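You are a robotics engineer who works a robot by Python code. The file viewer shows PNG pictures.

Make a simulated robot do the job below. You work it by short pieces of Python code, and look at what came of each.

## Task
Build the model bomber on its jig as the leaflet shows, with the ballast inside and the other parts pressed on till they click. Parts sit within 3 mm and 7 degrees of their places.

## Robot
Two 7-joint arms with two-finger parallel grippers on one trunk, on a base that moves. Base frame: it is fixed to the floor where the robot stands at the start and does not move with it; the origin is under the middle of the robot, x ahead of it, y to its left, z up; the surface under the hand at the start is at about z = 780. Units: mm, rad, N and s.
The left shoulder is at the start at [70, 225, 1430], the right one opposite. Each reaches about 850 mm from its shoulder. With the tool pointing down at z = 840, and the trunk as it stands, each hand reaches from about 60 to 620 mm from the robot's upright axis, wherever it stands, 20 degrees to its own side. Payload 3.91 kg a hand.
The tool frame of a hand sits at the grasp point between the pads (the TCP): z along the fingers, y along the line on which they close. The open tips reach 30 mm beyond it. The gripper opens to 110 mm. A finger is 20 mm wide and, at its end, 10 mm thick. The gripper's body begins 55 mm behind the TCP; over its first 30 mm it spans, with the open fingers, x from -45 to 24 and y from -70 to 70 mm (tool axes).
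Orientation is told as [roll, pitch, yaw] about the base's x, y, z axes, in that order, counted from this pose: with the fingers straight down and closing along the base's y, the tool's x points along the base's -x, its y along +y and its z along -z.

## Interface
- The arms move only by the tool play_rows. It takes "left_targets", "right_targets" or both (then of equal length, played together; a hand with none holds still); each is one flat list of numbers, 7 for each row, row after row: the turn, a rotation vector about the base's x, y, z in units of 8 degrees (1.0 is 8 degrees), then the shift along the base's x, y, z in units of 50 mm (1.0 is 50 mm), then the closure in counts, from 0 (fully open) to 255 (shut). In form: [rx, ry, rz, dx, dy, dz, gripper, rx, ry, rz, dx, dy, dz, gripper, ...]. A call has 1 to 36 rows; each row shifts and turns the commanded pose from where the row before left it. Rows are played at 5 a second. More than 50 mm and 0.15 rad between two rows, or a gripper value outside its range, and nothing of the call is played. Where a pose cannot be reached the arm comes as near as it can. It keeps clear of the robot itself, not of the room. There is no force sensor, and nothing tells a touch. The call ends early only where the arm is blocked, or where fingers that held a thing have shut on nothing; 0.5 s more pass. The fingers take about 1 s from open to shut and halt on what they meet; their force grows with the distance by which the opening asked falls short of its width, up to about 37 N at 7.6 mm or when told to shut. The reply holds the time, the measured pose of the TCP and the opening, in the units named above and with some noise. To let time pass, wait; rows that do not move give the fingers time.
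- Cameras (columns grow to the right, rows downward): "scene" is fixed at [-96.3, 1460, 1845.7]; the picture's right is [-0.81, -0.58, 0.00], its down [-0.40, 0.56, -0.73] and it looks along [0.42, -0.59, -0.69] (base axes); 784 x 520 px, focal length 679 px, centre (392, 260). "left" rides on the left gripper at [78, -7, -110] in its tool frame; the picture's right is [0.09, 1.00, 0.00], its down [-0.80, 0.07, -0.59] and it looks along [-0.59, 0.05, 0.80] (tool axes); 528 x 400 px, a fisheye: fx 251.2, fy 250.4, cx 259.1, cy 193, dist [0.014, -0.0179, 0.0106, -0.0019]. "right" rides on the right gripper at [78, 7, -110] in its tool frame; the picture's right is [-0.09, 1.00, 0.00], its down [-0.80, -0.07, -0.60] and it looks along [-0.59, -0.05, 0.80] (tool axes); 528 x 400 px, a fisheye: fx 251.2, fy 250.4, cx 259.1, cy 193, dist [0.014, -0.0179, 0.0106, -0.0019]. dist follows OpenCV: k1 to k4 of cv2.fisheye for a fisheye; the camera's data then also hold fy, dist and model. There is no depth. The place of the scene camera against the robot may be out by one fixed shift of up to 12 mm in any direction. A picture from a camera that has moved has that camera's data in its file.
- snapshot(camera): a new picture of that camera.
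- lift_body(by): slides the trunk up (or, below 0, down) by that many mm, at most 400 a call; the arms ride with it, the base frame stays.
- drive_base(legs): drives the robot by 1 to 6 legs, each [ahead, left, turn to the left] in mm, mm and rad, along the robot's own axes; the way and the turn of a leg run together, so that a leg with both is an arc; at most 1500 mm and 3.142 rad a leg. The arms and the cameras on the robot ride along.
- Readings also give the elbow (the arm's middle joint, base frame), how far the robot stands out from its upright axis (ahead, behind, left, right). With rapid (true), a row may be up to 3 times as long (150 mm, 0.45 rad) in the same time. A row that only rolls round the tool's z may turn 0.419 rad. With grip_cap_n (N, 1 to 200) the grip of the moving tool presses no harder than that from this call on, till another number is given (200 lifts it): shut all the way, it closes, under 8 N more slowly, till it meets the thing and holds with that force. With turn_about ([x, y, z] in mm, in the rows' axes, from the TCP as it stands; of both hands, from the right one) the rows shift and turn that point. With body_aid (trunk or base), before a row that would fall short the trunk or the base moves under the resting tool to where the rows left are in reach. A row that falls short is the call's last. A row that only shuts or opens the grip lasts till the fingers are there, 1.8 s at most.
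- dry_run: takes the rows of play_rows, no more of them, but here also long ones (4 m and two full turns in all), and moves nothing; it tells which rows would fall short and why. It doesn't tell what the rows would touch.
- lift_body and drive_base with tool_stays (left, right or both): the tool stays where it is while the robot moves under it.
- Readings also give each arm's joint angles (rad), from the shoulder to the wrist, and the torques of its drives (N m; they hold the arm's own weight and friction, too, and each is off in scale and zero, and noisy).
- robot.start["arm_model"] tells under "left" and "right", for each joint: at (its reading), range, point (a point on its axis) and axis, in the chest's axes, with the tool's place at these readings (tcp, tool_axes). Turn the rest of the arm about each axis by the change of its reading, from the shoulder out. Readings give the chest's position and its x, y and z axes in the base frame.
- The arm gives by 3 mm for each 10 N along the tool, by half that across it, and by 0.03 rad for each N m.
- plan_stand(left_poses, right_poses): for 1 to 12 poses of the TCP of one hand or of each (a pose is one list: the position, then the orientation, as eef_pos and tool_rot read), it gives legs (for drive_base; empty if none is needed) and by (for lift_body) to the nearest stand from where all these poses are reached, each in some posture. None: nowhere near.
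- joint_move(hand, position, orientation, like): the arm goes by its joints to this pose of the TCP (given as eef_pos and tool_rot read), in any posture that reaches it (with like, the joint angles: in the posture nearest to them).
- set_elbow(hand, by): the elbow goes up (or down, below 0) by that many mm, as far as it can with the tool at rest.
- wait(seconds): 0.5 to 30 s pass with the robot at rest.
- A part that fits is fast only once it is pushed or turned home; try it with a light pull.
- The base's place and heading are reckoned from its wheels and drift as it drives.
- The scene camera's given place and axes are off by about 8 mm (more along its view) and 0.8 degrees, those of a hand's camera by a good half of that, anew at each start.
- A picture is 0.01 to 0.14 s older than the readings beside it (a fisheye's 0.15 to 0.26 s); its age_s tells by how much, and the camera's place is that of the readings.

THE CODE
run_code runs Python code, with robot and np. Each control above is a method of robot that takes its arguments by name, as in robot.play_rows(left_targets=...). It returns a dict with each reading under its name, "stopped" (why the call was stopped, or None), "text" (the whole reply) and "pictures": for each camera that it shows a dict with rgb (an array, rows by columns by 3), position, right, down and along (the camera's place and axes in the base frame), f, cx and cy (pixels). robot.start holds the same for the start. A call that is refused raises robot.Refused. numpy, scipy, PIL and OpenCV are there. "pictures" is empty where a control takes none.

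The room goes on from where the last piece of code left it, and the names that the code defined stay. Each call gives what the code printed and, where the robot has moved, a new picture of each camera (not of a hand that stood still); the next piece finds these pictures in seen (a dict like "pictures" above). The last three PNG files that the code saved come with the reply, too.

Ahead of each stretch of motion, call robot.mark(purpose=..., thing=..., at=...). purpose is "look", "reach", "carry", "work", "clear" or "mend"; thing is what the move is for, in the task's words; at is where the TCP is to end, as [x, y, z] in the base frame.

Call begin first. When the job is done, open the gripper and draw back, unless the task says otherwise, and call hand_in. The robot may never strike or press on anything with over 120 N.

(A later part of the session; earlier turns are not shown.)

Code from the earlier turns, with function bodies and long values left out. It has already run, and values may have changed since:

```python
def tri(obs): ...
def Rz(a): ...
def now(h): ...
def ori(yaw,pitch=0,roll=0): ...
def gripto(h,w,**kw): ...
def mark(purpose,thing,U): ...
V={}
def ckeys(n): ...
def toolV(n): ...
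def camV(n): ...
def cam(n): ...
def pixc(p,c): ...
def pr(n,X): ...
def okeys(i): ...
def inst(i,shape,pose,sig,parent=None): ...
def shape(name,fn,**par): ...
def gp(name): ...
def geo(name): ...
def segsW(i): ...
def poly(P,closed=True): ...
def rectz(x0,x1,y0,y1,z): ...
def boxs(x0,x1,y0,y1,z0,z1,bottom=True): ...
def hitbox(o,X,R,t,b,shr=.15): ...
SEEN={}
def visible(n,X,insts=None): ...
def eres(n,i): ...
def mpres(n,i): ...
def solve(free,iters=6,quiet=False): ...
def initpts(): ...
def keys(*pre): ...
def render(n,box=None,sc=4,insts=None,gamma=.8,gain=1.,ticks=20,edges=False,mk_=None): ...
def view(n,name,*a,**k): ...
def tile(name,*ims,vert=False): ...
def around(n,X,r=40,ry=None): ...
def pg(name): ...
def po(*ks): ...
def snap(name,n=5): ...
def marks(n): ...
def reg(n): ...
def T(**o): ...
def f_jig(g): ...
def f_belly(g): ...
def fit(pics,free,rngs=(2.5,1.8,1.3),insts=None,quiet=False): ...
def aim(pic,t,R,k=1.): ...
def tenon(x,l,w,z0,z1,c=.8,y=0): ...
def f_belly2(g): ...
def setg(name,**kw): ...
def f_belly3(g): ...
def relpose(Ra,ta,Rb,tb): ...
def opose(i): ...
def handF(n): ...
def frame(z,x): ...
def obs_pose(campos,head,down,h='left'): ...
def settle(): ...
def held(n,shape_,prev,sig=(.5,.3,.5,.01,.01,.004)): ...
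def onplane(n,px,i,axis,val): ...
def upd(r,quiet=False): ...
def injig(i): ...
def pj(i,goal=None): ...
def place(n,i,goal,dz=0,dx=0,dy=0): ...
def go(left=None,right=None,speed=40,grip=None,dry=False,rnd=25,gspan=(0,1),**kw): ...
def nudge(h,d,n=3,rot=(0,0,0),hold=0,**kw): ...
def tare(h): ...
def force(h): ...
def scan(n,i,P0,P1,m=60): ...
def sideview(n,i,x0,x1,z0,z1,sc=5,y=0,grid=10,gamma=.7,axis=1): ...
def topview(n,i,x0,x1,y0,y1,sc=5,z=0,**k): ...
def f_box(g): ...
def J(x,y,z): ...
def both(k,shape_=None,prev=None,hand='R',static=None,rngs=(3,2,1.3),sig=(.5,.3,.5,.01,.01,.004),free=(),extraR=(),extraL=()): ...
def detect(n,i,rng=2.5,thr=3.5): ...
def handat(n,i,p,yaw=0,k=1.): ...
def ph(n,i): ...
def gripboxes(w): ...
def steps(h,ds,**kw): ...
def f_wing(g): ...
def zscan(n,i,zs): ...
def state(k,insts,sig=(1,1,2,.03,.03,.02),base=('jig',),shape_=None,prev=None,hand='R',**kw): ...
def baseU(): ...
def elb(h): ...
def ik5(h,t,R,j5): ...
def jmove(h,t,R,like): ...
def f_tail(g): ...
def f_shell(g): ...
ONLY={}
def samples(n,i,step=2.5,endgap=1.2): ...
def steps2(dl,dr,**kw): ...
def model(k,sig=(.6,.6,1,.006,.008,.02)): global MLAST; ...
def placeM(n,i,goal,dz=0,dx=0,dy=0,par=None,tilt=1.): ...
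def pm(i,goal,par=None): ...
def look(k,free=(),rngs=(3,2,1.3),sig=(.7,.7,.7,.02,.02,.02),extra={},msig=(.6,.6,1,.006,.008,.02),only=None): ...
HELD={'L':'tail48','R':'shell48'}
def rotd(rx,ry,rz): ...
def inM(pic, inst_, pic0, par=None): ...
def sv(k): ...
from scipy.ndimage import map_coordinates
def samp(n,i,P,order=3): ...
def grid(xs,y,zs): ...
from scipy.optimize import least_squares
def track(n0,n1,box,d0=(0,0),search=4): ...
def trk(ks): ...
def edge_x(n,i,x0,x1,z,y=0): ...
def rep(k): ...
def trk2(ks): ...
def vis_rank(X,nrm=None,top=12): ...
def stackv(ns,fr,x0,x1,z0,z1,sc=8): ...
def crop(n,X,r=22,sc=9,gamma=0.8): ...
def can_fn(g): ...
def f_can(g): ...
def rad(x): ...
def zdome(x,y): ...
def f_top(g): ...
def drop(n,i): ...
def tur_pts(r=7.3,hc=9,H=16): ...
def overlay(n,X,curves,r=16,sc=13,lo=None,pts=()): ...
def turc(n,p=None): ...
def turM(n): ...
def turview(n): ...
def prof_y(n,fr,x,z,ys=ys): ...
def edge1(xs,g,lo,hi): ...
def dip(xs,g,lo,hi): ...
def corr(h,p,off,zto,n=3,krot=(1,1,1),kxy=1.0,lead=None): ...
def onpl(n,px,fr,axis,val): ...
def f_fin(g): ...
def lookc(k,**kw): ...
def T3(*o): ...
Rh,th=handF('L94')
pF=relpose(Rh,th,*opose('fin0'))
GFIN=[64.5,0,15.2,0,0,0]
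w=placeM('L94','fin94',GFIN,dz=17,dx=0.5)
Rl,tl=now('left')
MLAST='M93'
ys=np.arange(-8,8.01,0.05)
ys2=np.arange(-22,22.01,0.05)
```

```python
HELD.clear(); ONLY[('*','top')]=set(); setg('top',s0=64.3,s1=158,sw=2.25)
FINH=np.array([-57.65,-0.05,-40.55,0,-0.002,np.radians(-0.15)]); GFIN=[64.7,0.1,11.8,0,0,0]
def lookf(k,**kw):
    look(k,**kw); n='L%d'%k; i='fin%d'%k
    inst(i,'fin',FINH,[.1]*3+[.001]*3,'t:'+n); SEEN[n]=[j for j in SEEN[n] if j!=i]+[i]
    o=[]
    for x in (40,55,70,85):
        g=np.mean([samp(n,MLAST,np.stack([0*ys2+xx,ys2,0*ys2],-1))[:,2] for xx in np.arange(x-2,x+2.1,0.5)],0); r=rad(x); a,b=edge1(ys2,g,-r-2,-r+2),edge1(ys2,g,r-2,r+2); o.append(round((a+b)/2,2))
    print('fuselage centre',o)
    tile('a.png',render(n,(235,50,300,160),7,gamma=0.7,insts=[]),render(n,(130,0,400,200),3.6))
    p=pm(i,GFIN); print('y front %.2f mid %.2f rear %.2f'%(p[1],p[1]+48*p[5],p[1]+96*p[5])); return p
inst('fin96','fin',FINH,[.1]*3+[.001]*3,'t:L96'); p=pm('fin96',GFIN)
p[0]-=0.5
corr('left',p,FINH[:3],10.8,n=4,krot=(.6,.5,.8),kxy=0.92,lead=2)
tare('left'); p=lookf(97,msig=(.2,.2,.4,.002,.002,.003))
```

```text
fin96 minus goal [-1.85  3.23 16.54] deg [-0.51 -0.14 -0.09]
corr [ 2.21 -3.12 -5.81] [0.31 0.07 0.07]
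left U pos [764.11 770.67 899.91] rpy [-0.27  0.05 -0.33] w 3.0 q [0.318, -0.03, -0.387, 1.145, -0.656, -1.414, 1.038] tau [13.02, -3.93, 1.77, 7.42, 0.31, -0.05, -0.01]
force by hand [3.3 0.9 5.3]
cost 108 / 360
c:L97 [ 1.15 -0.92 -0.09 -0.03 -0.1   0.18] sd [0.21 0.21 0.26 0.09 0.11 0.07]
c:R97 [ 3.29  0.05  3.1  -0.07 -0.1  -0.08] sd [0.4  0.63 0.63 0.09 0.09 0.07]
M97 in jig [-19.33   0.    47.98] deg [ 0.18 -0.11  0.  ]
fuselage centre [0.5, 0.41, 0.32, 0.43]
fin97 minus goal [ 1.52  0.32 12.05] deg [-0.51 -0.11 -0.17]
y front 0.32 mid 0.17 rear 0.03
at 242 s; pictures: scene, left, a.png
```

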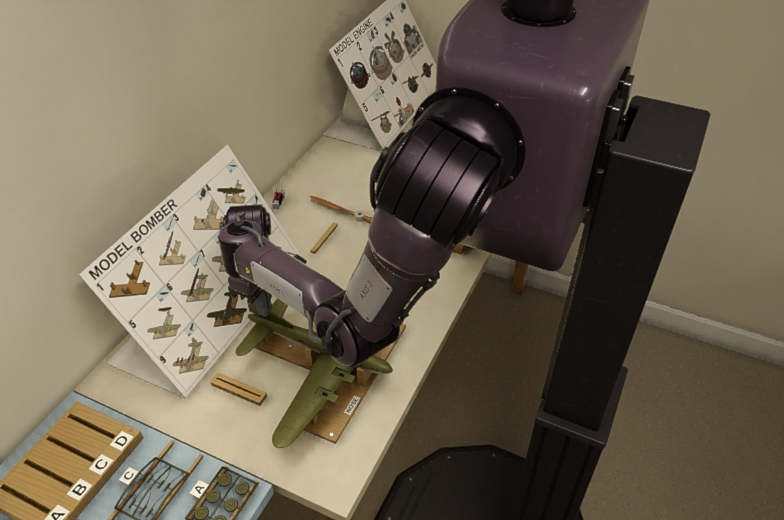

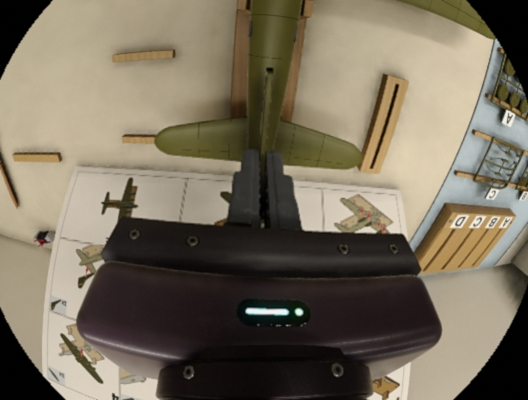

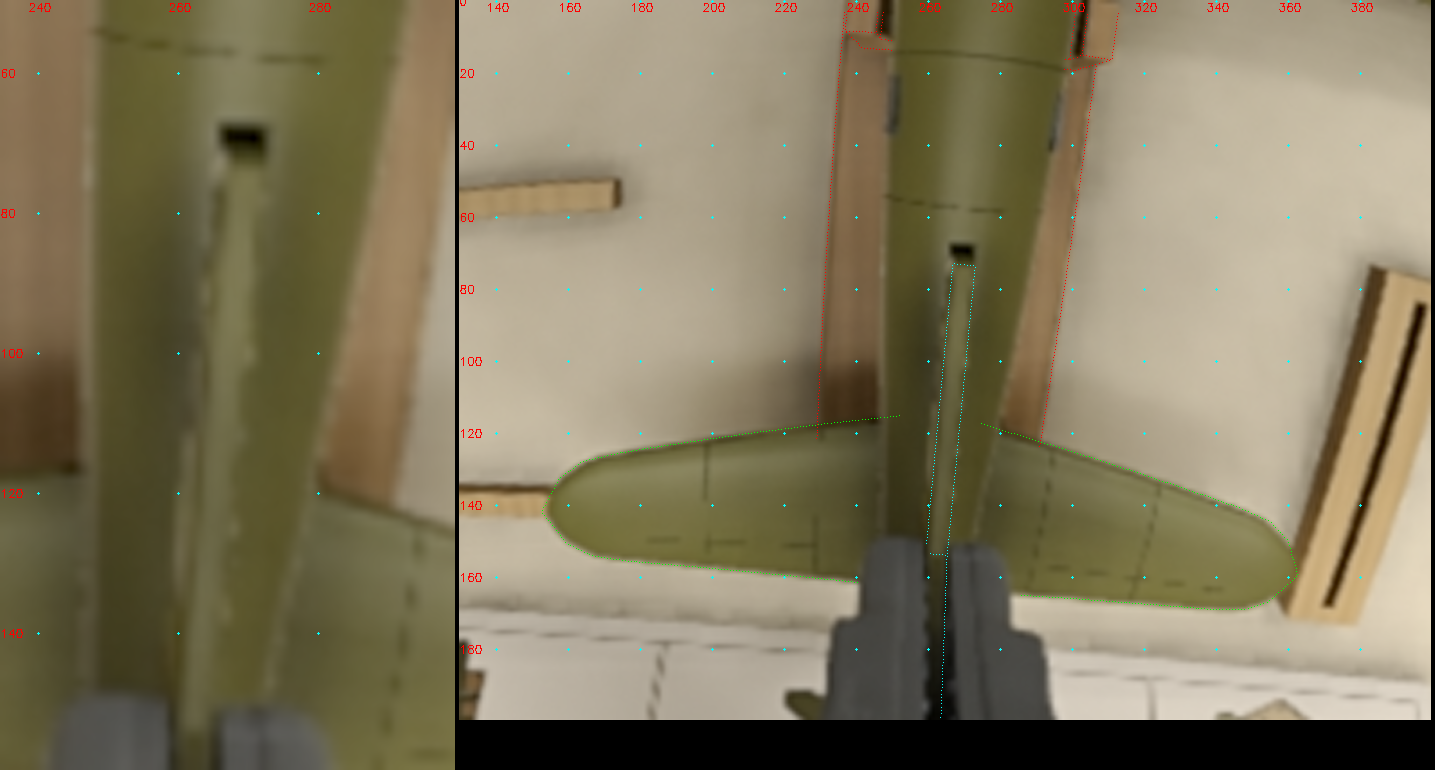

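```python
steps('left',[(-0.5,0.05,-1.3,0,0,0.05),(0,0,-1.3),(0,0,-1.2),(0,0,-1.2)])
settle(); force('left'); p=lookf(98,msig=(.3,.3,.4,.002,.004,.005))
```

```text
left U pos [763.9  771.22 894.49] rpy [-0.28 -0.02 -0.26] w 3.0 q [0.321, -0.026, -0.4, 1.129, -0.646, -1.396, 1.037] tau [12.48, -3.95, 1.72, 7.35, 0.29, -0.04, 0.02]
force by hand [ 0.1 -0.1 -0.2]
force by hand [-0.6  0.   0.7]
cost 111 / 359
c:L98 [ 1.53 -1.23  0.47 -0.16 -0.1   0.26] sd [0.21 0.21 0.27 0.09 0.11 0.08]
c:R98 [ 3.23 -0.11  3.22 -0.07 -0.1  -0.06] sd [0.4  0.63 0.63 0.09 0.09 0.07]
M98 in jig [-19.48   0.22  47.91] deg [ 0.16 -0.17  0.06]
fuselage centre [0.21, 0.29, 0.34, 0.35]
fin98 minus goal [1.44 0.22 6.82] deg [-0.58 -0.04 -0.11]
y front 0.22 mid 0.13 rear 0.04
at 243 s; pictures: scene, left, a.png
```

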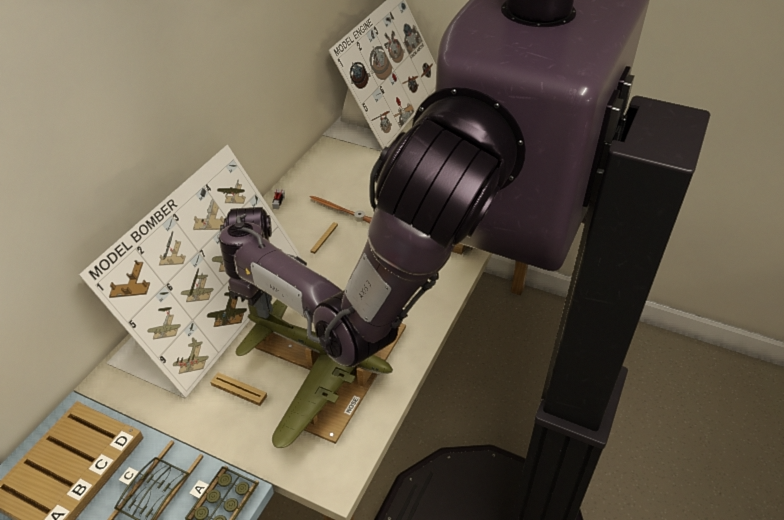

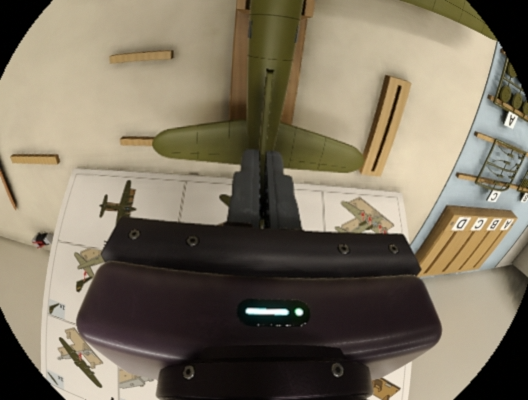

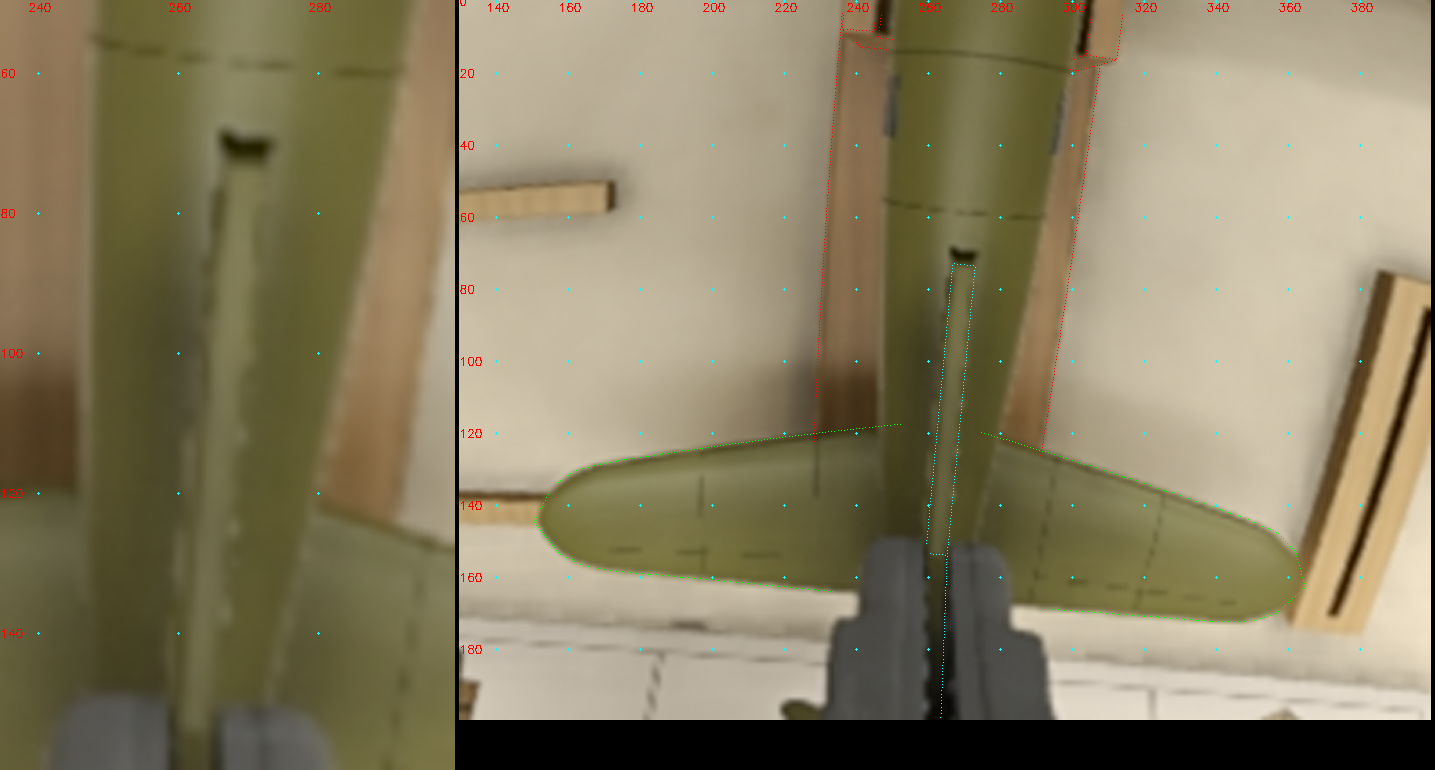

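```python
steps('left',[(-0.7,0,-1.0,0.1,0,0),(-0.6,0,-1.4,0.1,0,0),(0,0,-1.6),(0,0,-1.6)])
settle(); force('left'); p=lookf(99,msig=(.3,.3,.4,.002,.006,.005))
```

```text
left U pos [761.76 770.09 889.96] rpy [ 0.22  0.42 -0.25] w 3.0 q [0.326, -0.023, -0.415, 1.11, -0.634, -1.388, 1.037] tau [11.62, -4.1, 1.94, 5.89, 0.1, -0.34, -0.09]
force by hand [-1.7  0.5 -1.5]
force by hand [-1.5  0.3 -1.2]
cost 111 / 362
c:L99 [ 2.02  0.35 -0.   -0.24 -0.13  0.39] sd [0.21 0.2  0.27 0.09 0.11 0.07]
c:R99 [ 3.29 -0.24  3.38 -0.09 -0.08 -0.05] sd [0.41 0.63 0.63 0.09 0.09 0.07]
M99 in jig [-19.74   0.13  47.78] deg [0.18 0.   0.3 ]
fuselage centre [0.6, 0.29, 0.22, 0.28]
fin99 minus goal [0.07 0.38 2.44] deg [-0.23  0.2  -0.18]
y front 0.38 mid 0.22 rear 0.07
at 245 s; pictures: scene, left, a.png
```

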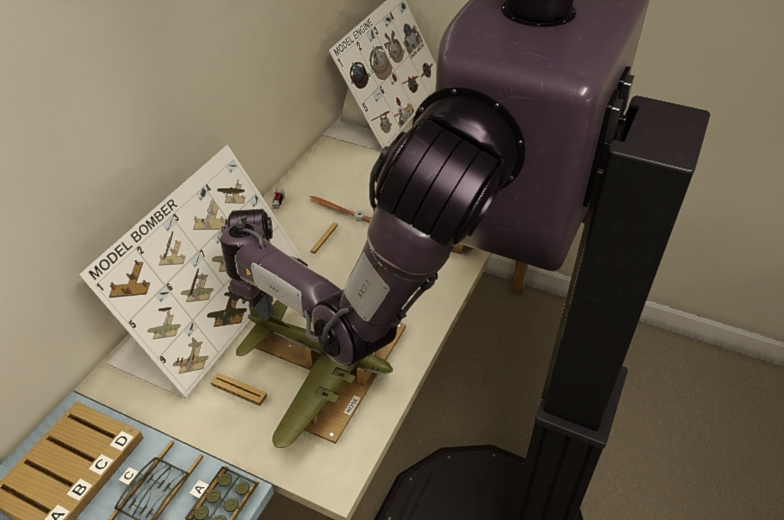

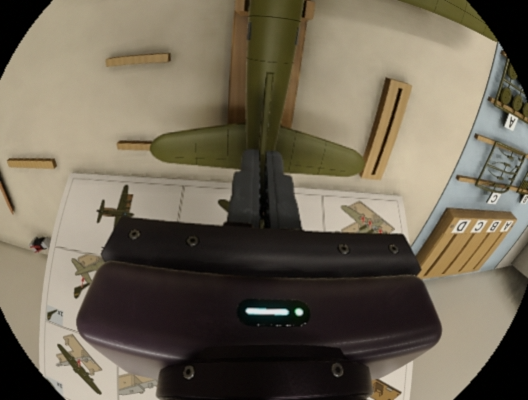

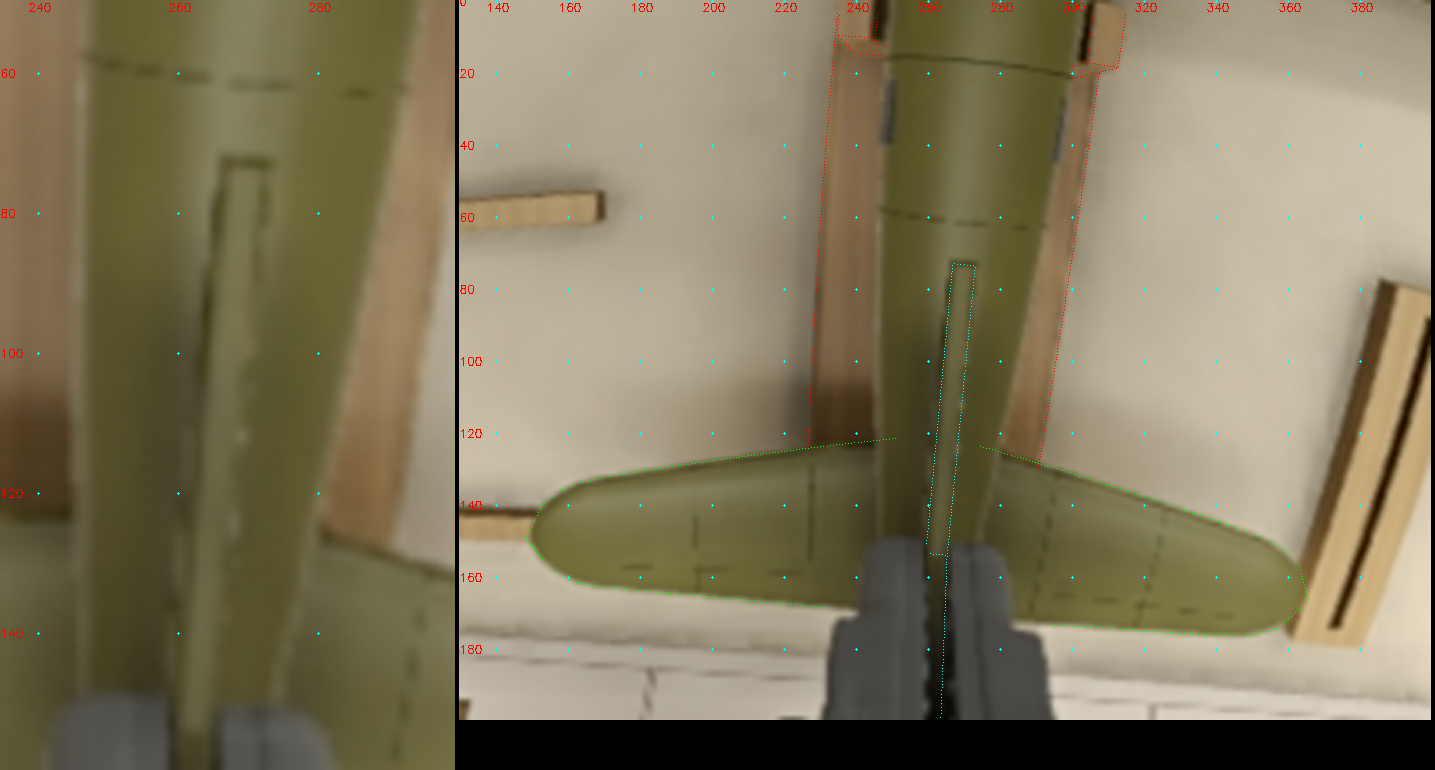

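```python
R,t=now('left'); mark('work','fin',t-[0,0,2])
steps('left',[(0.15,0,-1.7)]*2+[(0,0,-1.7)]*2+[(0,0,0)])
settle(); force('left'); p=lookf(100,msig=(.3,.3,.4,.002,.008,.005))
for nm,b in (('tailL',(143,125,200,165)),('tailR',(320,135,362,180)),('line',(246,52,292,68)),('fin',(255,85,275,145)),('stick',(103,50,175,70))): print(nm,track('L99','L100',b,(0,0),3))
```

```text
left U pos [764.55 770.65 888.7 ] rpy [ 0.28  0.77 -0.36] w 3.0 q [0.342, -0.031, -0.41, 1.082, -0.632, -1.386, 1.028] tau [8.18, -1.29, 1.73, 3.46, 0.44, 0.38, -0.06]
force by hand [  3.   -0.4 -14.3]
force by hand [  2.5  -0.5 -13.7]
cost 111 / 364
c:L100 [-0.12 -0.44  0.05 -0.33 -0.11  0.45] sd [0.21 0.2  0.27 0.09 0.11 0.07]
c:R100 [ 2.92 -0.56  3.16 -0.09 -0.09 -0.02] sd [0.41 0.63 0.63 0.09 0.09 0.07]
M100 in jig [-19.5    0.16  47.75] deg [0.17 0.39 0.19]
fuselage centre [0.66, 0.25, 0.17, 0.25]
fin100 minus goal [0.11 0.34 2.29] deg [-0.26  0.15 -0.15]
y front 0.34 mid 0.21 rear 0.08
tailL [-0.042  0.082  0.013]
tailR [0.209 0.094 0.002]
line [-0.006  0.059  0.006]
fin [-0.032  0.363  0.017]
stick [0.069 0.452 0.014]
at 246 s; pictures: scene, a.png
```

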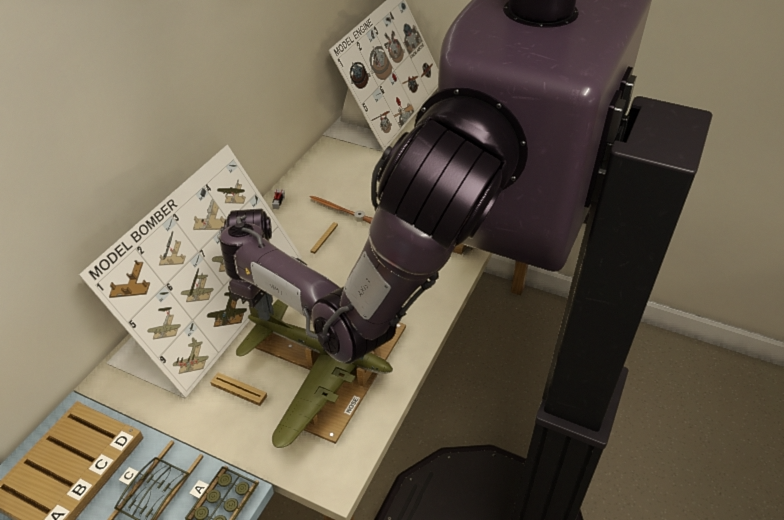

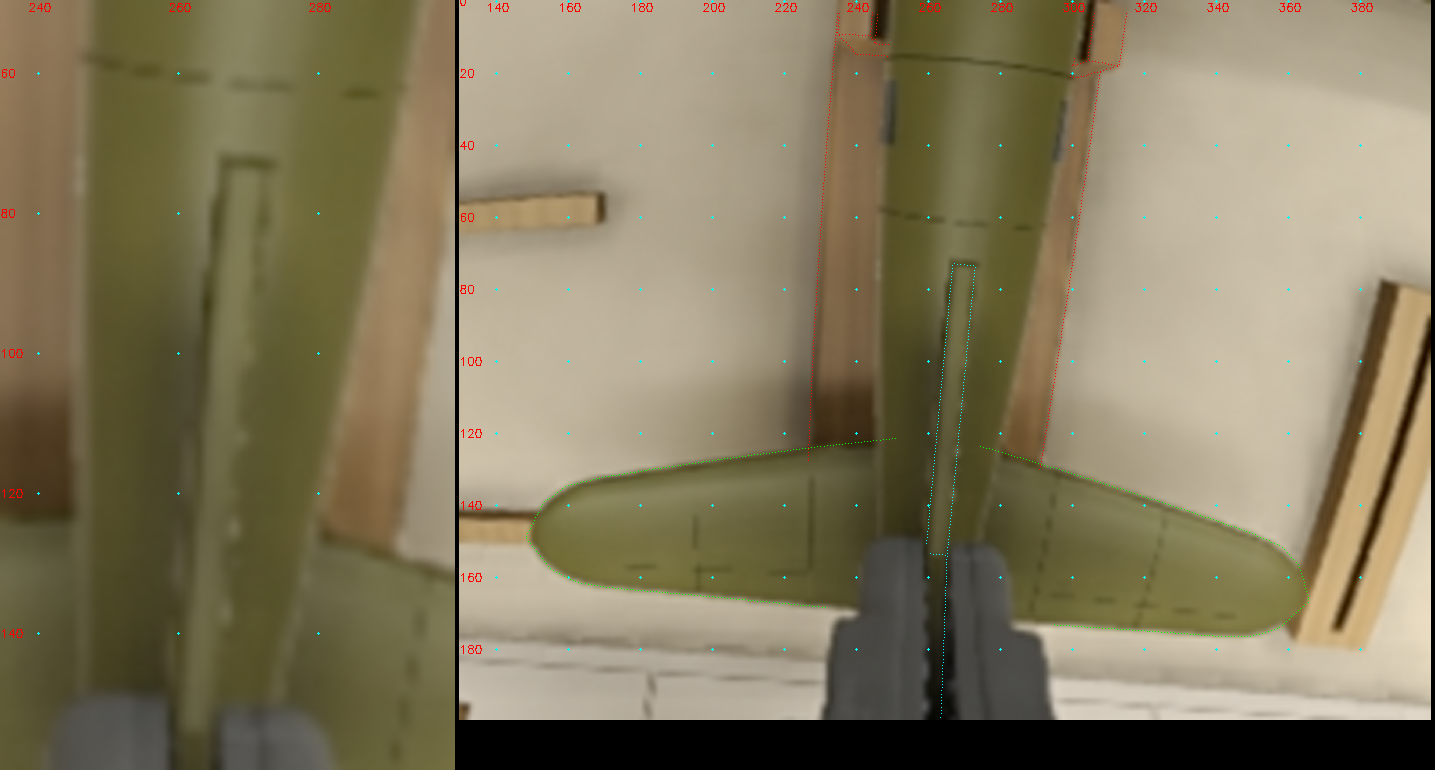

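```python
steps('left',[(-0.15,0,-1.5,0,-0.1,0)]*3+[(0,0,0)])
settle(); force('left'); p=lookf(101,msig=(.3,.3,.4,.002,.008,.005))
def trf(a,b_):
  for nm,b in (('tailL',(143,125,200,165)),('tailR',(320,135,362,180)),('line',(246,52,292,68)),('stick',(103,50,175,70))): print(nm,track(a,b_,b,(0,0),3))
trf('L99','L101')
```

```text
left U pos [763.77 770.58 888.93] rpy [ 0.37  0.23 -0.48] w 3.0 q [0.342, -0.026, -0.422, 1.084, -0.625, -1.375, 1.028] tau [5.06, -1.74, 0.67, 1.15, 0.43, 0.73, 0.11]
force by hand [  3.3  -2.7 -22.2]
force by hand [  4.1  -2.5 -23. ]
cost 104 / 365
c:L101 [ 0.6  -0.43 -0.23 -0.45 -0.16  0.51] sd [0.19 0.2  0.27 0.09 0.11 0.07]
c:R101 [ 3.04 -1.15  2.89 -0.13 -0.09  0.04] sd [0.41 0.63 0.63 0.09 0.09 0.07]
M101 in jig [-19.49   0.12  47.7 ] deg [0.25 0.37 0.14]
fuselage centre [0.63, 0.3, 0.17, 0.43]
fin101 minus goal [0.5  0.28 1.6 ] deg [-0.31 -0.45 -0.2 ]
y front 0.28 mid 0.12 rear -0.05
tailL [ 0.124 -0.582  0.012]
tailR [ 0.872 -0.483  0.009]
line [ 0.109 -0.451  0.036]
stick [-0.138 -0.445  0.017]
at 248 s; pictures: scene, a.png
```

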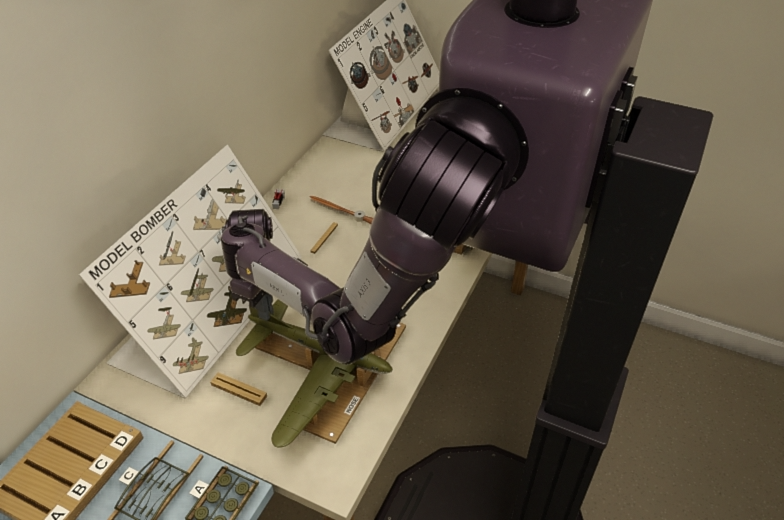

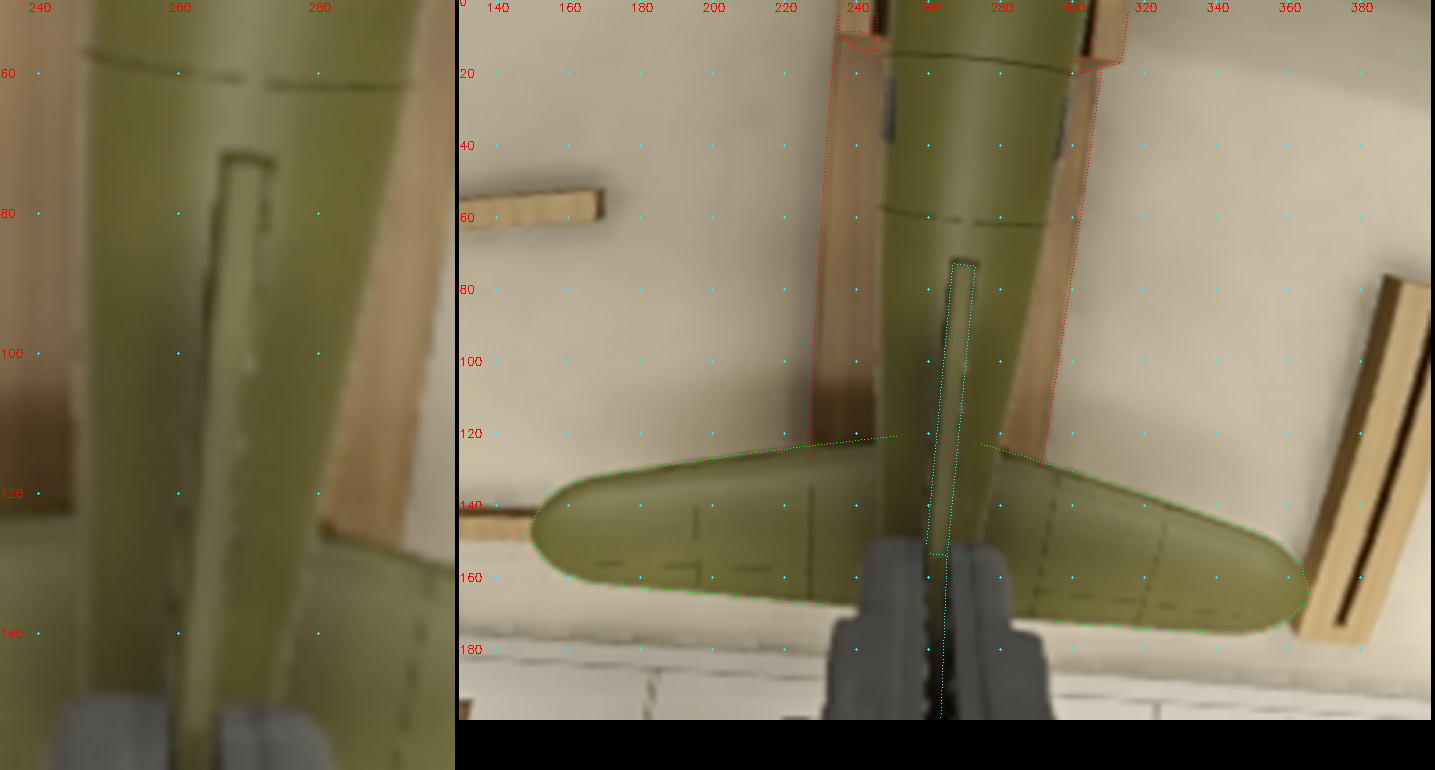

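```python
steps('left',[(0.1,0,4,0,0.1,0)]*3+[(0,0,1.4),(0,0,1.3)])
settle(); force('left')
V['o:M101'][4]-=0.015
p=lookf(102,msig=(.4,.4,1.5,.004,.02,.005)); trf('L99','L102')
```

```text
left U pos [762.95 770.9  892.74] rpy [ 0.05 -0.39 -0.36] w 3.0 q [0.318, -0.017, -0.415, 1.136, -0.632, -1.391, 1.035] tau [12.87, -4.44, 2.31, 7.62, 0.11, -0.32, -0.1]
force by hand [-1.6  0.7  2.6]
force by hand [-1.   0.7  1.5]
cost 133 / 372
c:L102 [ 0.85  0.14  0.55 -0.31 -0.23  0.52] sd [0.21 0.23 0.28 0.1  0.11 0.07]
c:R102 [1.35 0.86 4.16 0.02 0.02 0.09] sd [0.4  0.63 0.65 0.09 0.09 0.07]
M102 in jig [-19.41  -0.11  49.99] deg [ 0.14 -0.64  0.43]
fuselage centre [0.66, 0.69, 0.6, 0.6]
fin102 minus goal [0.54 0.86 2.13] deg [-0.39 -0.09 -0.36]
y front 0.86 mid 0.57 rear 0.27
tailL [ 0.191 -0.702  0.086]
tailR [-0.459 -0.837  0.026]
line [-0.221 -0.567  0.039]
stick [ 1.109 -2.137  0.033]
at 250 s; pictures: scene, left, a.png
```

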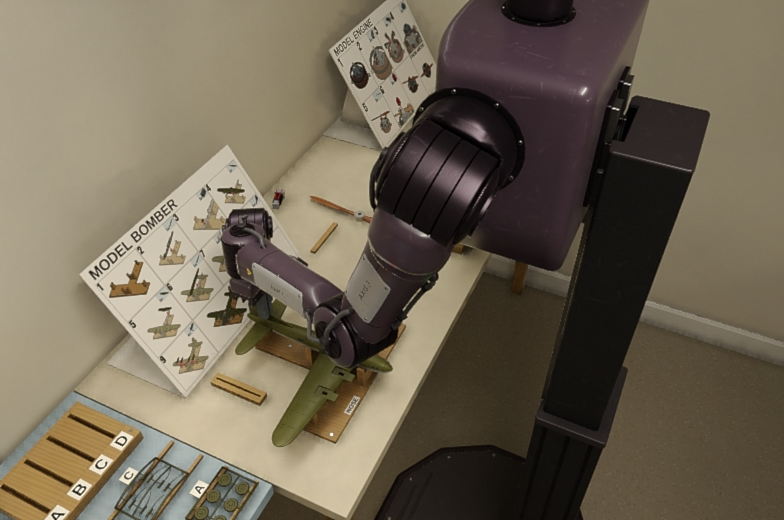

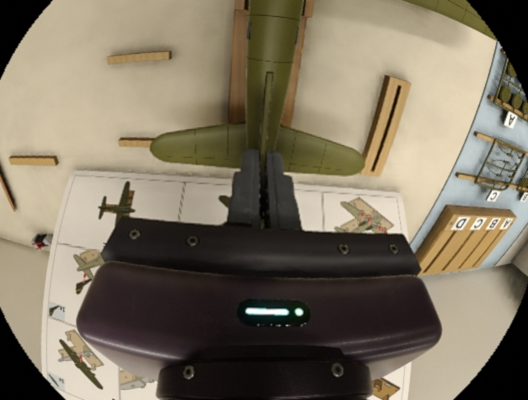

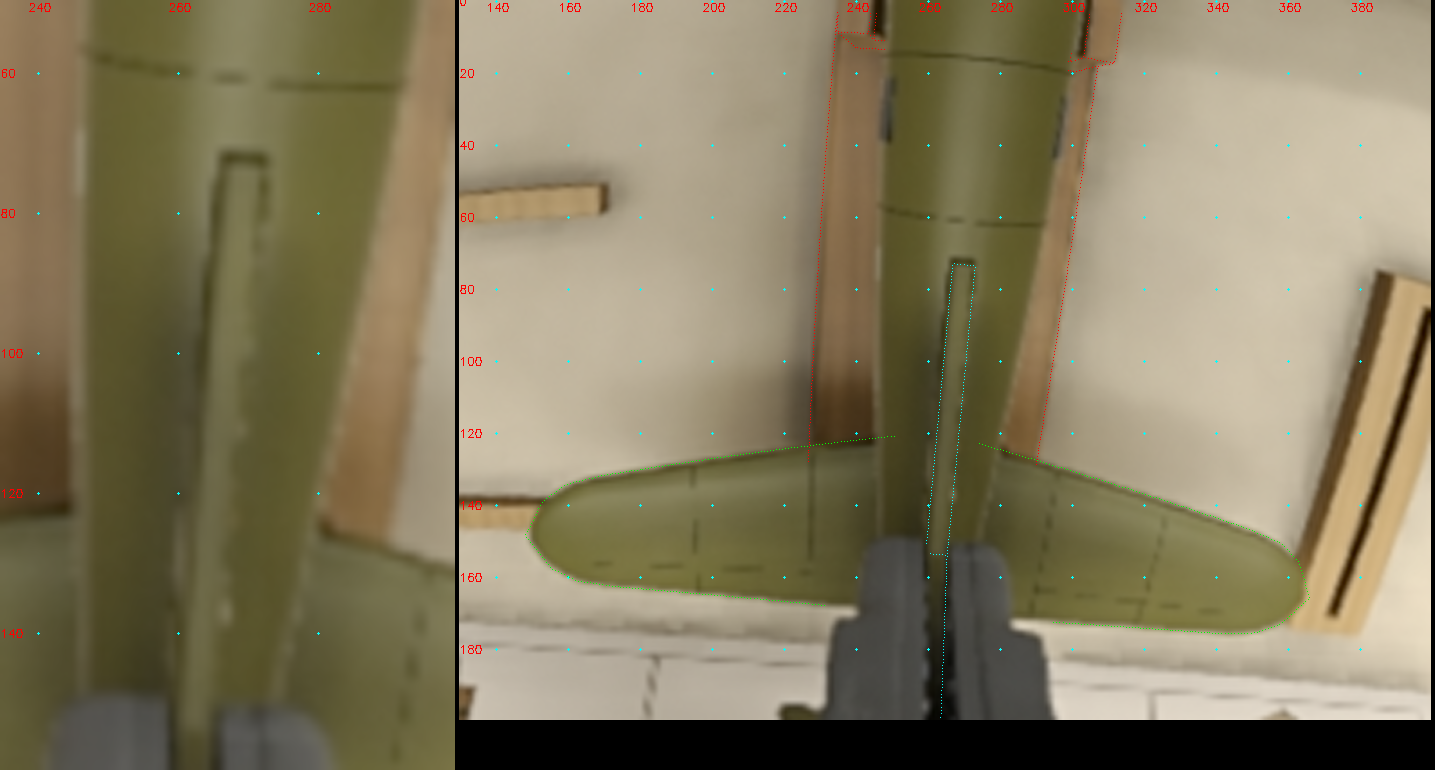

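```python
snap('S102')
for nm,b in (('nose',(372,357,396,378)),('wingtipL',(268,425,300,450)),('wingmid',(310,368,340,395)),('tailL',(233,338,262,358)),('label',(341,393,364,418)),('holder',(245,388,272,408))): print(nm,track('S95','S102',b,(0,0),2))
X=np.array([520,770,835.]); print(np.diff(pr('S102',np.array([X,X+[0,0,1]])),axis=0))
for nm,b in (('wingtipR',(458,195,500,232)),('plate',(490,133,522,160))): print(nm,[np.round(track('R97','R%d'%k,b,(0,0),2),2) for k in (99,100,101,102)])
X=np.array([615,560,828.]); print(np.diff(pr('R102',np.array([X,X+[0,0,1]])),axis=0),np.diff(pr('R102',np.array([X,X+[1,0,0]])),axis=0))
tile('a.png',render('S95',(260,340,410,455),4,insts=[]),render('S102',(260,340,410,455),4,insts=[]))
```

```text
nose [-0.531 -1.13   0.38 ]
wingtipL [-0.26  -1.215  0.021]
wingmid [7.232 4.248 1.368]
tailL [ 3.615 -3.604  1.643]
label [ 4.478 -7.639  0.32 ]
holder [0.287 0.287 0.396]
[[-0.008 -0.335]]
wingtipR [array([0.21, 0.  , 0.  ]), array([0.26, 0.2 , 0.01]), array([-0.21,  0.55,  0.01]), array([2.04, 1.95, 0.2 ])]
plate [array([ 0.13, -0.02,  0.  ]), array([-0.04,  0.32,  0.  ]), array([-0.12,  0.96,  0.01]), array([0.1, 0.3, 0. ])]
[[0.471 0.621]] [[-0.358  0.691]]
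at 250 s; pictures: a.png
```

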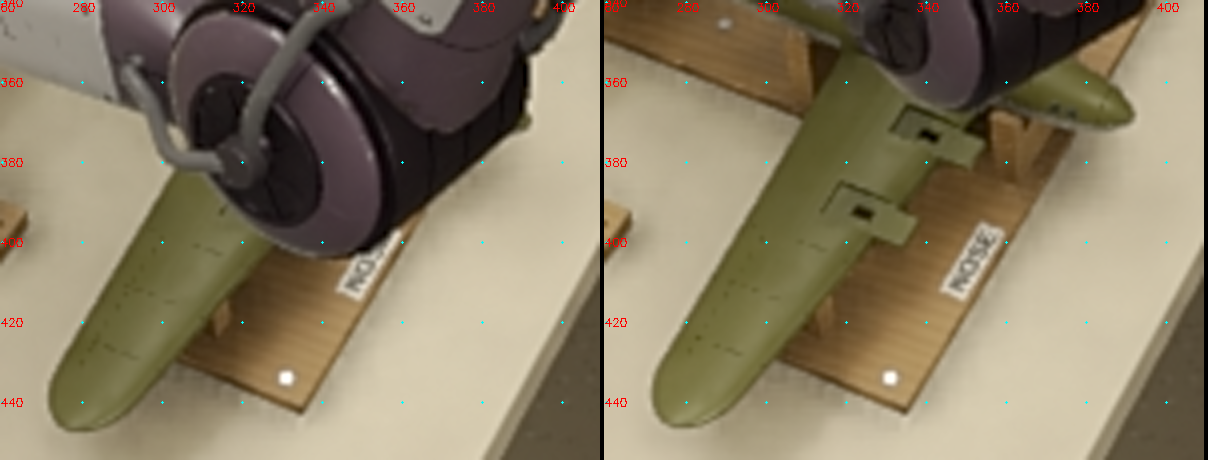

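```python
steps('left',[(0,-0.2,-1.4,0,0.15,-0.1),(0,-0.1,-1.4,0,0.15,-0.1)])
R,t=now('left'); mark('clear','fin',[680,1080,930])
gripto('left',22); settle()
V['o:M102'][:]=V['o:M98']
look(103,msig=(.5,.5,1.5,.004,.01,.01))
snap('S103')
for nm,b in (('wingtipL',(268,425,300,450)),): print(nm,track('S95','S103',b,(0,0),2))
for nm,b in (('wingtipR',(458,195,500,232)),('plate',(490,133,522,160))): print(nm,np.round(track('R97','R103',b,(0,0),2),2))
Rl,tl=now('left'); Rr,tr=now('right')
LT=[(tl+[0,0,58],None),(np.array([730,930,945.]),None),(np.array([680,1085,930.]),ori(-30))]
for v,u in ((814,572),(864,580)):
    RC=[(tr+[0,0,60],None),(np.array([u,v,925.]),None),(np.array([u,v,860.]),None)]
    try: go(left=LT,right=RC,speed=40,dry=True)
    except Exception as e: print(e)
```

```text
left U pos [762.72 770.53 888.63] rpy [ 0.34  0.01 -0.3 ] w 3.0 q [0.325, -0.019, -0.426, 1.115, -0.623, -1.386, 1.033] tau [12.3, -4.28, 2.37, 7.6, 0.14, -0.22, -0.03]
force by hand [-1.2  0.4  1.6]
left U pos [763.89 770.24 890.54] rpy [ 0.18  0.58 -0.43] w 22.1 q [0.328, -0.026, -0.41, 1.108, -0.63, -1.391, 1.028] tau [12.93, -5.18, 2.11, 6.8, 0.11, -0.2, -0.03]
cost 98 / 351
c:L103 [ 0.53  0.29 -0.02 -0.21 -0.24  0.55] sd [0.23 0.23 0.29 0.1  0.12 0.08]
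c:R103 [1.04 0.44 4.34 0.03 0.02 0.08] sd [0.41 0.64 0.65 0.09 0.09 0.07]
M103 in jig [-19.75   0.07  48.03] deg [ 0.18 -0.22  0.32]
wingtipL [0.188 0.125 0.016]
wingtipR [0.23 0.38 0.  ]
plate [0.19 0.4  0.  ]
18 every row is in reach
19 every row is in reach
at 252 s; pictures: scene, left
```

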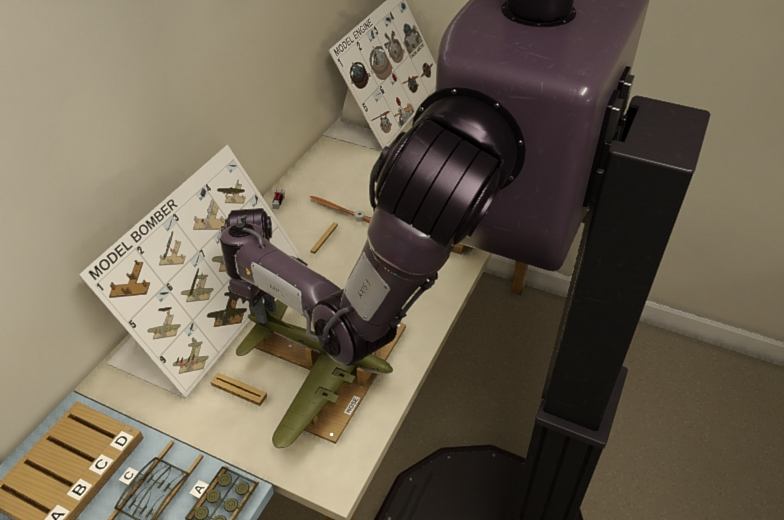

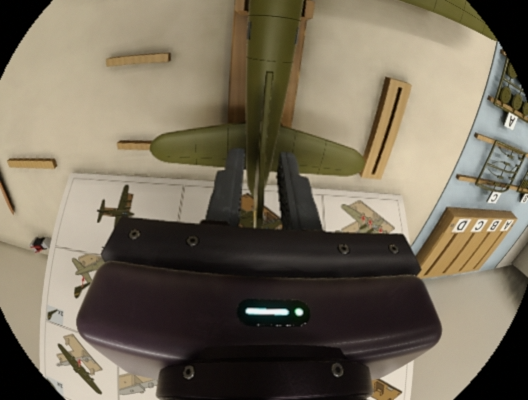

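```python
def f_blk(g):
    S=boxs(-g.l,g.l,-g.W,g.W,-g.h,0); B=[(-g.l,g.l,-g.W,g.W,-g.h-0.5,0)]
    for k,y in enumerate((82.5,27.5,-27.5,-82.5)):
        B+=[(-37,21,y-9.5,y+9.5,0,15),(-37,-22,y-10,y+10,-4,15)]
    return S,B
shape('blk',f_blk,l=(21,.5),W=(110,.5),h=(18,.7))
inst('blk0','blk',[533.1,261.8,797.8,0,0,0],[2,2,.6,.002,.002,.01])
ps=['R40','R76','R77','R80','R82','R55','R48','R94','R103','L44','L41']
for n in ps: SEEN[n]=SEEN.get(n,[])+['blk0']
fit(ps,['o:blk0','g:blk']+['c:'+n for n in ps],rngs=(3,2,1.3),insts=['blk0']); po('o:blk0','c:R103'); pg('blk')
def sil(C,xs,rs,step=1.0):
    x=np.arange(xs[0]+.3,xs[-1],step); r=np.interp(x,xs,rs); dr=(np.interp(x+.05,xs,rs)-np.interp(x-.05,xs,rs))/.1
    rho=np.hypot(C[1],C[2]); a=np.arctan2(C[2],C[1]); q=(r+dr*(C[0]-x))/rho; ok=np.abs(q)<0.9; o=[]
    for s in (-1,1):
        ph_=a+s*np.arccos(np.clip(q,-1,1)); P=np.c_[x,r*np.cos(ph_),r*np.sin(ph_)]; N=np.c_[-dr,np.cos(ph_),np.sin(ph_)]; o.append((P,N/np.linalg.norm(N,axis=1)[:,None],ok))
    return [np.concatenate(z) for z in zip(*o)]
def yblobs(n,X,r=4):
    im=cam(n)['rgb'].astype(float); u,v=np.array(pr(n,np.array([X])))[0]
    for it in range(3):
        x0,y0=int(round(u))-r,int(round(v))-r; p=im[y0:y0+2*r+1,x0:x0+2*r+1]
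        s=(p[...,0]-p[...,2])/(p.sum(-1)+60)+1.0*(p[...,0]-p[...,1])/(p.sum(-1)+60); s=s-np.median(s); w=np.clip(s-0.5*s.max(),0,None)
        Y,X_=np.mgrid[y0:y0+2*r+1,x0:x0+2*r+1]; u,v=(w*X_).sum()/w.sum(),(w*Y).sum()/w.sum()
    return u,v
tile('a.png',topview('R103','blk0',-50,30,55,112,sc=10,z=5.2,grid=5),topview('R40','blk0',-50,30,55,112,sc=10,z=5.2,grid=5),vert=True)
view('R103','b.png',(40,70,330,230),4)
Rb,tb=opose('blk0')
def TB(*o):
    X,r=tri([(cam(n),p) for n,p in o]); print(np.round(Rb.T@(X-tb),2),np.round(np.abs(r).max(),2)); return X
TB(('R40',(176,39.3)),('R76',(28.7,82.7)),('R80',(56.6,61)),('R94',(251.6,93.5)))
TB(('R40',(122.6,48.3)),('R80',(22.5,69.3)),('R94',(173.8,104)))
TB(('R40',(199.3,36)),('R76',(53.8,77.2)),('R80',(78.3,55.3)),('R94',(280,88.4)))
TB(('R40',(167.4,40.2)),('R76',(9.5,91)),('R80',(40.8,65)),('R94',(251.7,103.5)))
```

```text
cost 1168 / 3810
o:blk0 [533.1  261.4  798.05   0.03   0.01  -0.09] sd [0.1  0.17 0.18 0.08 0.1  0.04]
c:R103 [ 0.82  1.78  2.56  0.2  -0.03 -0.06] sd [0.15 0.2  0.23 0.05 0.07 0.02]
blk {'l': (20.97, 0.04), 'W': (109.93, 0.13), 'h': (19.64, 0.1)}
[-39.53  82.35   3.79] 1.2
[-39.75  27.13   3.13] 0.3
[-39.86 102.08  -7.11] 0.4
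[-39.9   82.47  26.23] 0.4
at 252 s; pictures: a.png, b.png
```

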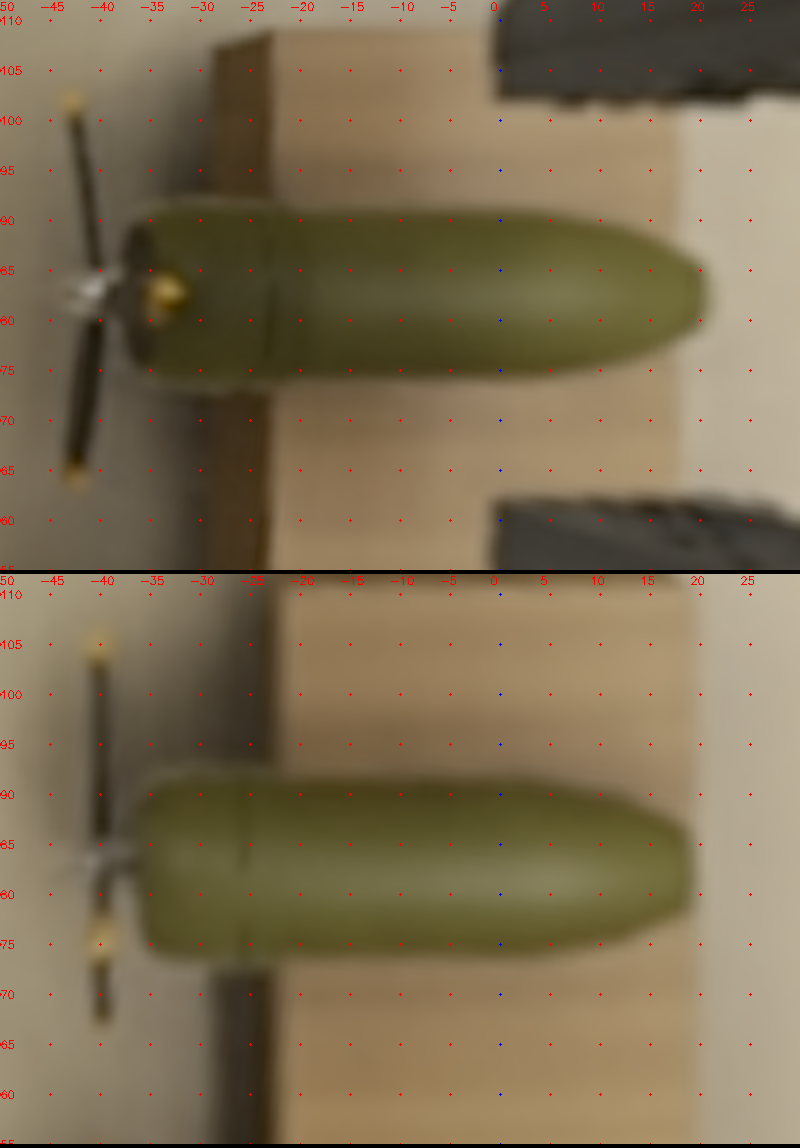

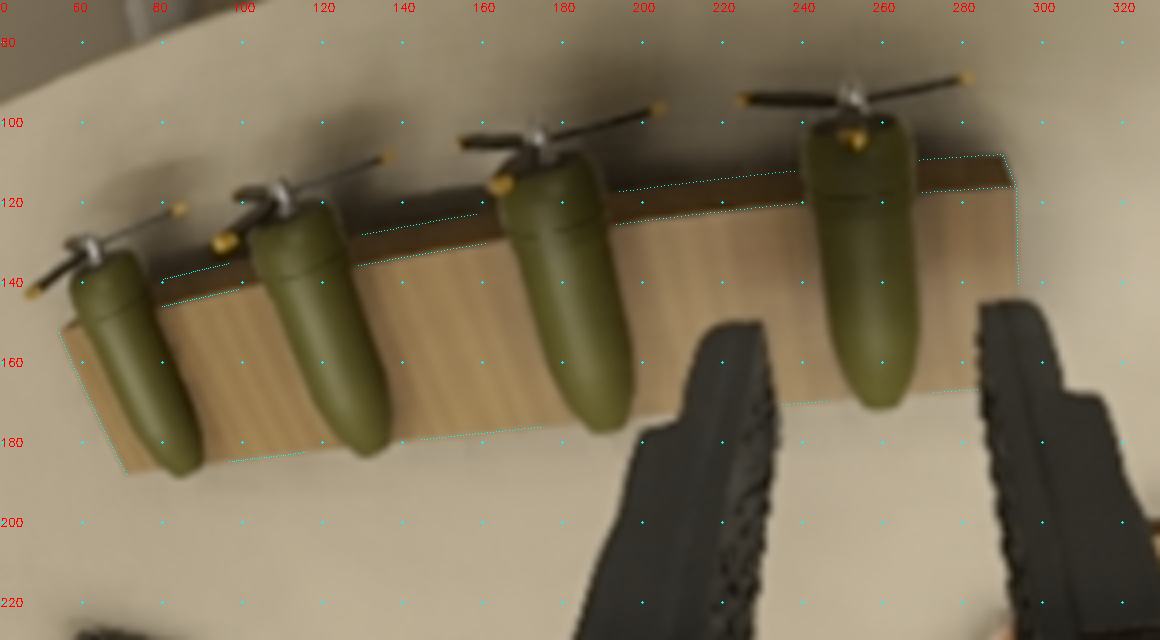

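```python
EX=np.array([-35.5,-33,-29,-25.3,-22,-10,0,5,10,14,17.5]); ER=np.array([7.6,8.9,9.2,9.0,8.5,8.5,8.5,8.1,6.9,5.4,3.6])
def eng_edges(n,R,t,er,rng=2.0,xlim=None):
    c=cam(n); C=R.T@(c['position']-t); P,N,ok=sil(C,EX,er)
    W=P@R.T+t; uv=np.array(pr(n,W)); d=np.array(pr(n,W+0.1*N@R.T))-uv; d/=np.linalg.norm(d,axis=1)[:,None]
    im=(c['rgb'].astype(float)/255)**1.6; s=np.arange(-rng,rng+.01,0.1); q=uv[:,None,:]+s[None,:,None]*d[:,None,:]
    g=np.stack([map_coordinates(im[...,k],[q[...,1],q[...,0]],order=3) for k in range(3)],-1)
    gr=np.linalg.norm(np.gradient(g,axis=1),axis=-1); k=gr.argmax(1); w=np.clip(gr-0.6*gr.max(1)[:,None],0,None); e=(w*s).sum(1)/np.maximum(w.sum(1),1e-9)
    ok&=(k>2)&(k<len(s)-3)&(uv[:,0]>4)&(uv[:,1]>4)&(np.hypot(uv[:,0]-259,uv[:,1]-193)<275)
    if xlim is not None: ok&=(P[:,0]<xlim[0])|(P[:,0]>xlim[1])
    return uv+e[:,None]*d,d,ok
def eng_res(n,R,t,er,E):
    c=cam(n); P,N,ok=sil(R.T@(c['position']-t),EX,er); return (((np.array(pr(n,P@R.T+t))-E[0])*E[1]).sum(1))[E[2]]
Rb,tb=opose('blk0'); YE=[82.5,27.5,-27.5,-82.5]
obs=[(n,j) for n in ('R40','R94','R103','R55') for j in range(4)]+[('R76',0),('R77',0),('R80',0),('R80',1),('L44',3)]
x=np.r_[ER,4.0,YE,np.zeros(4)]
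def ep(x,j): return Rb@Rz(x[16+j]),tb+Rb@[0,x[12+j],x[11]]
for it in range(2):
    E={o:eng_edges(o[0],*ep(x,o[1]),x[:11]) for o in obs}
    r=least_squares(lambda x:np.concatenate([eng_res(o[0],*ep(x,o[1]),x[:11],E[o]) for o in obs]+[0.3*(x[:11]-ER)]),x,loss='soft_l1',f_scale=0.3); x=r.x
print(np.round(x[:11],2),x[11],x[12:16],np.degrees(x[16:]),np.std(r.fun)); ER=x[:11].copy(); EZ=x[11]; EY=x[12:16].copy()
```

```text
[7.8  8.97 9.68 9.58 8.81 8.64 8.7  8.49 7.58 6.64 4.97] 4.2803338911382385 [ 82.434  27.522 -27.415 -82.394] [0.092 0.329 0.518 0.06 ] 0.42924359697728687
at 252 s; pictures: none, as the robot has not moved
```

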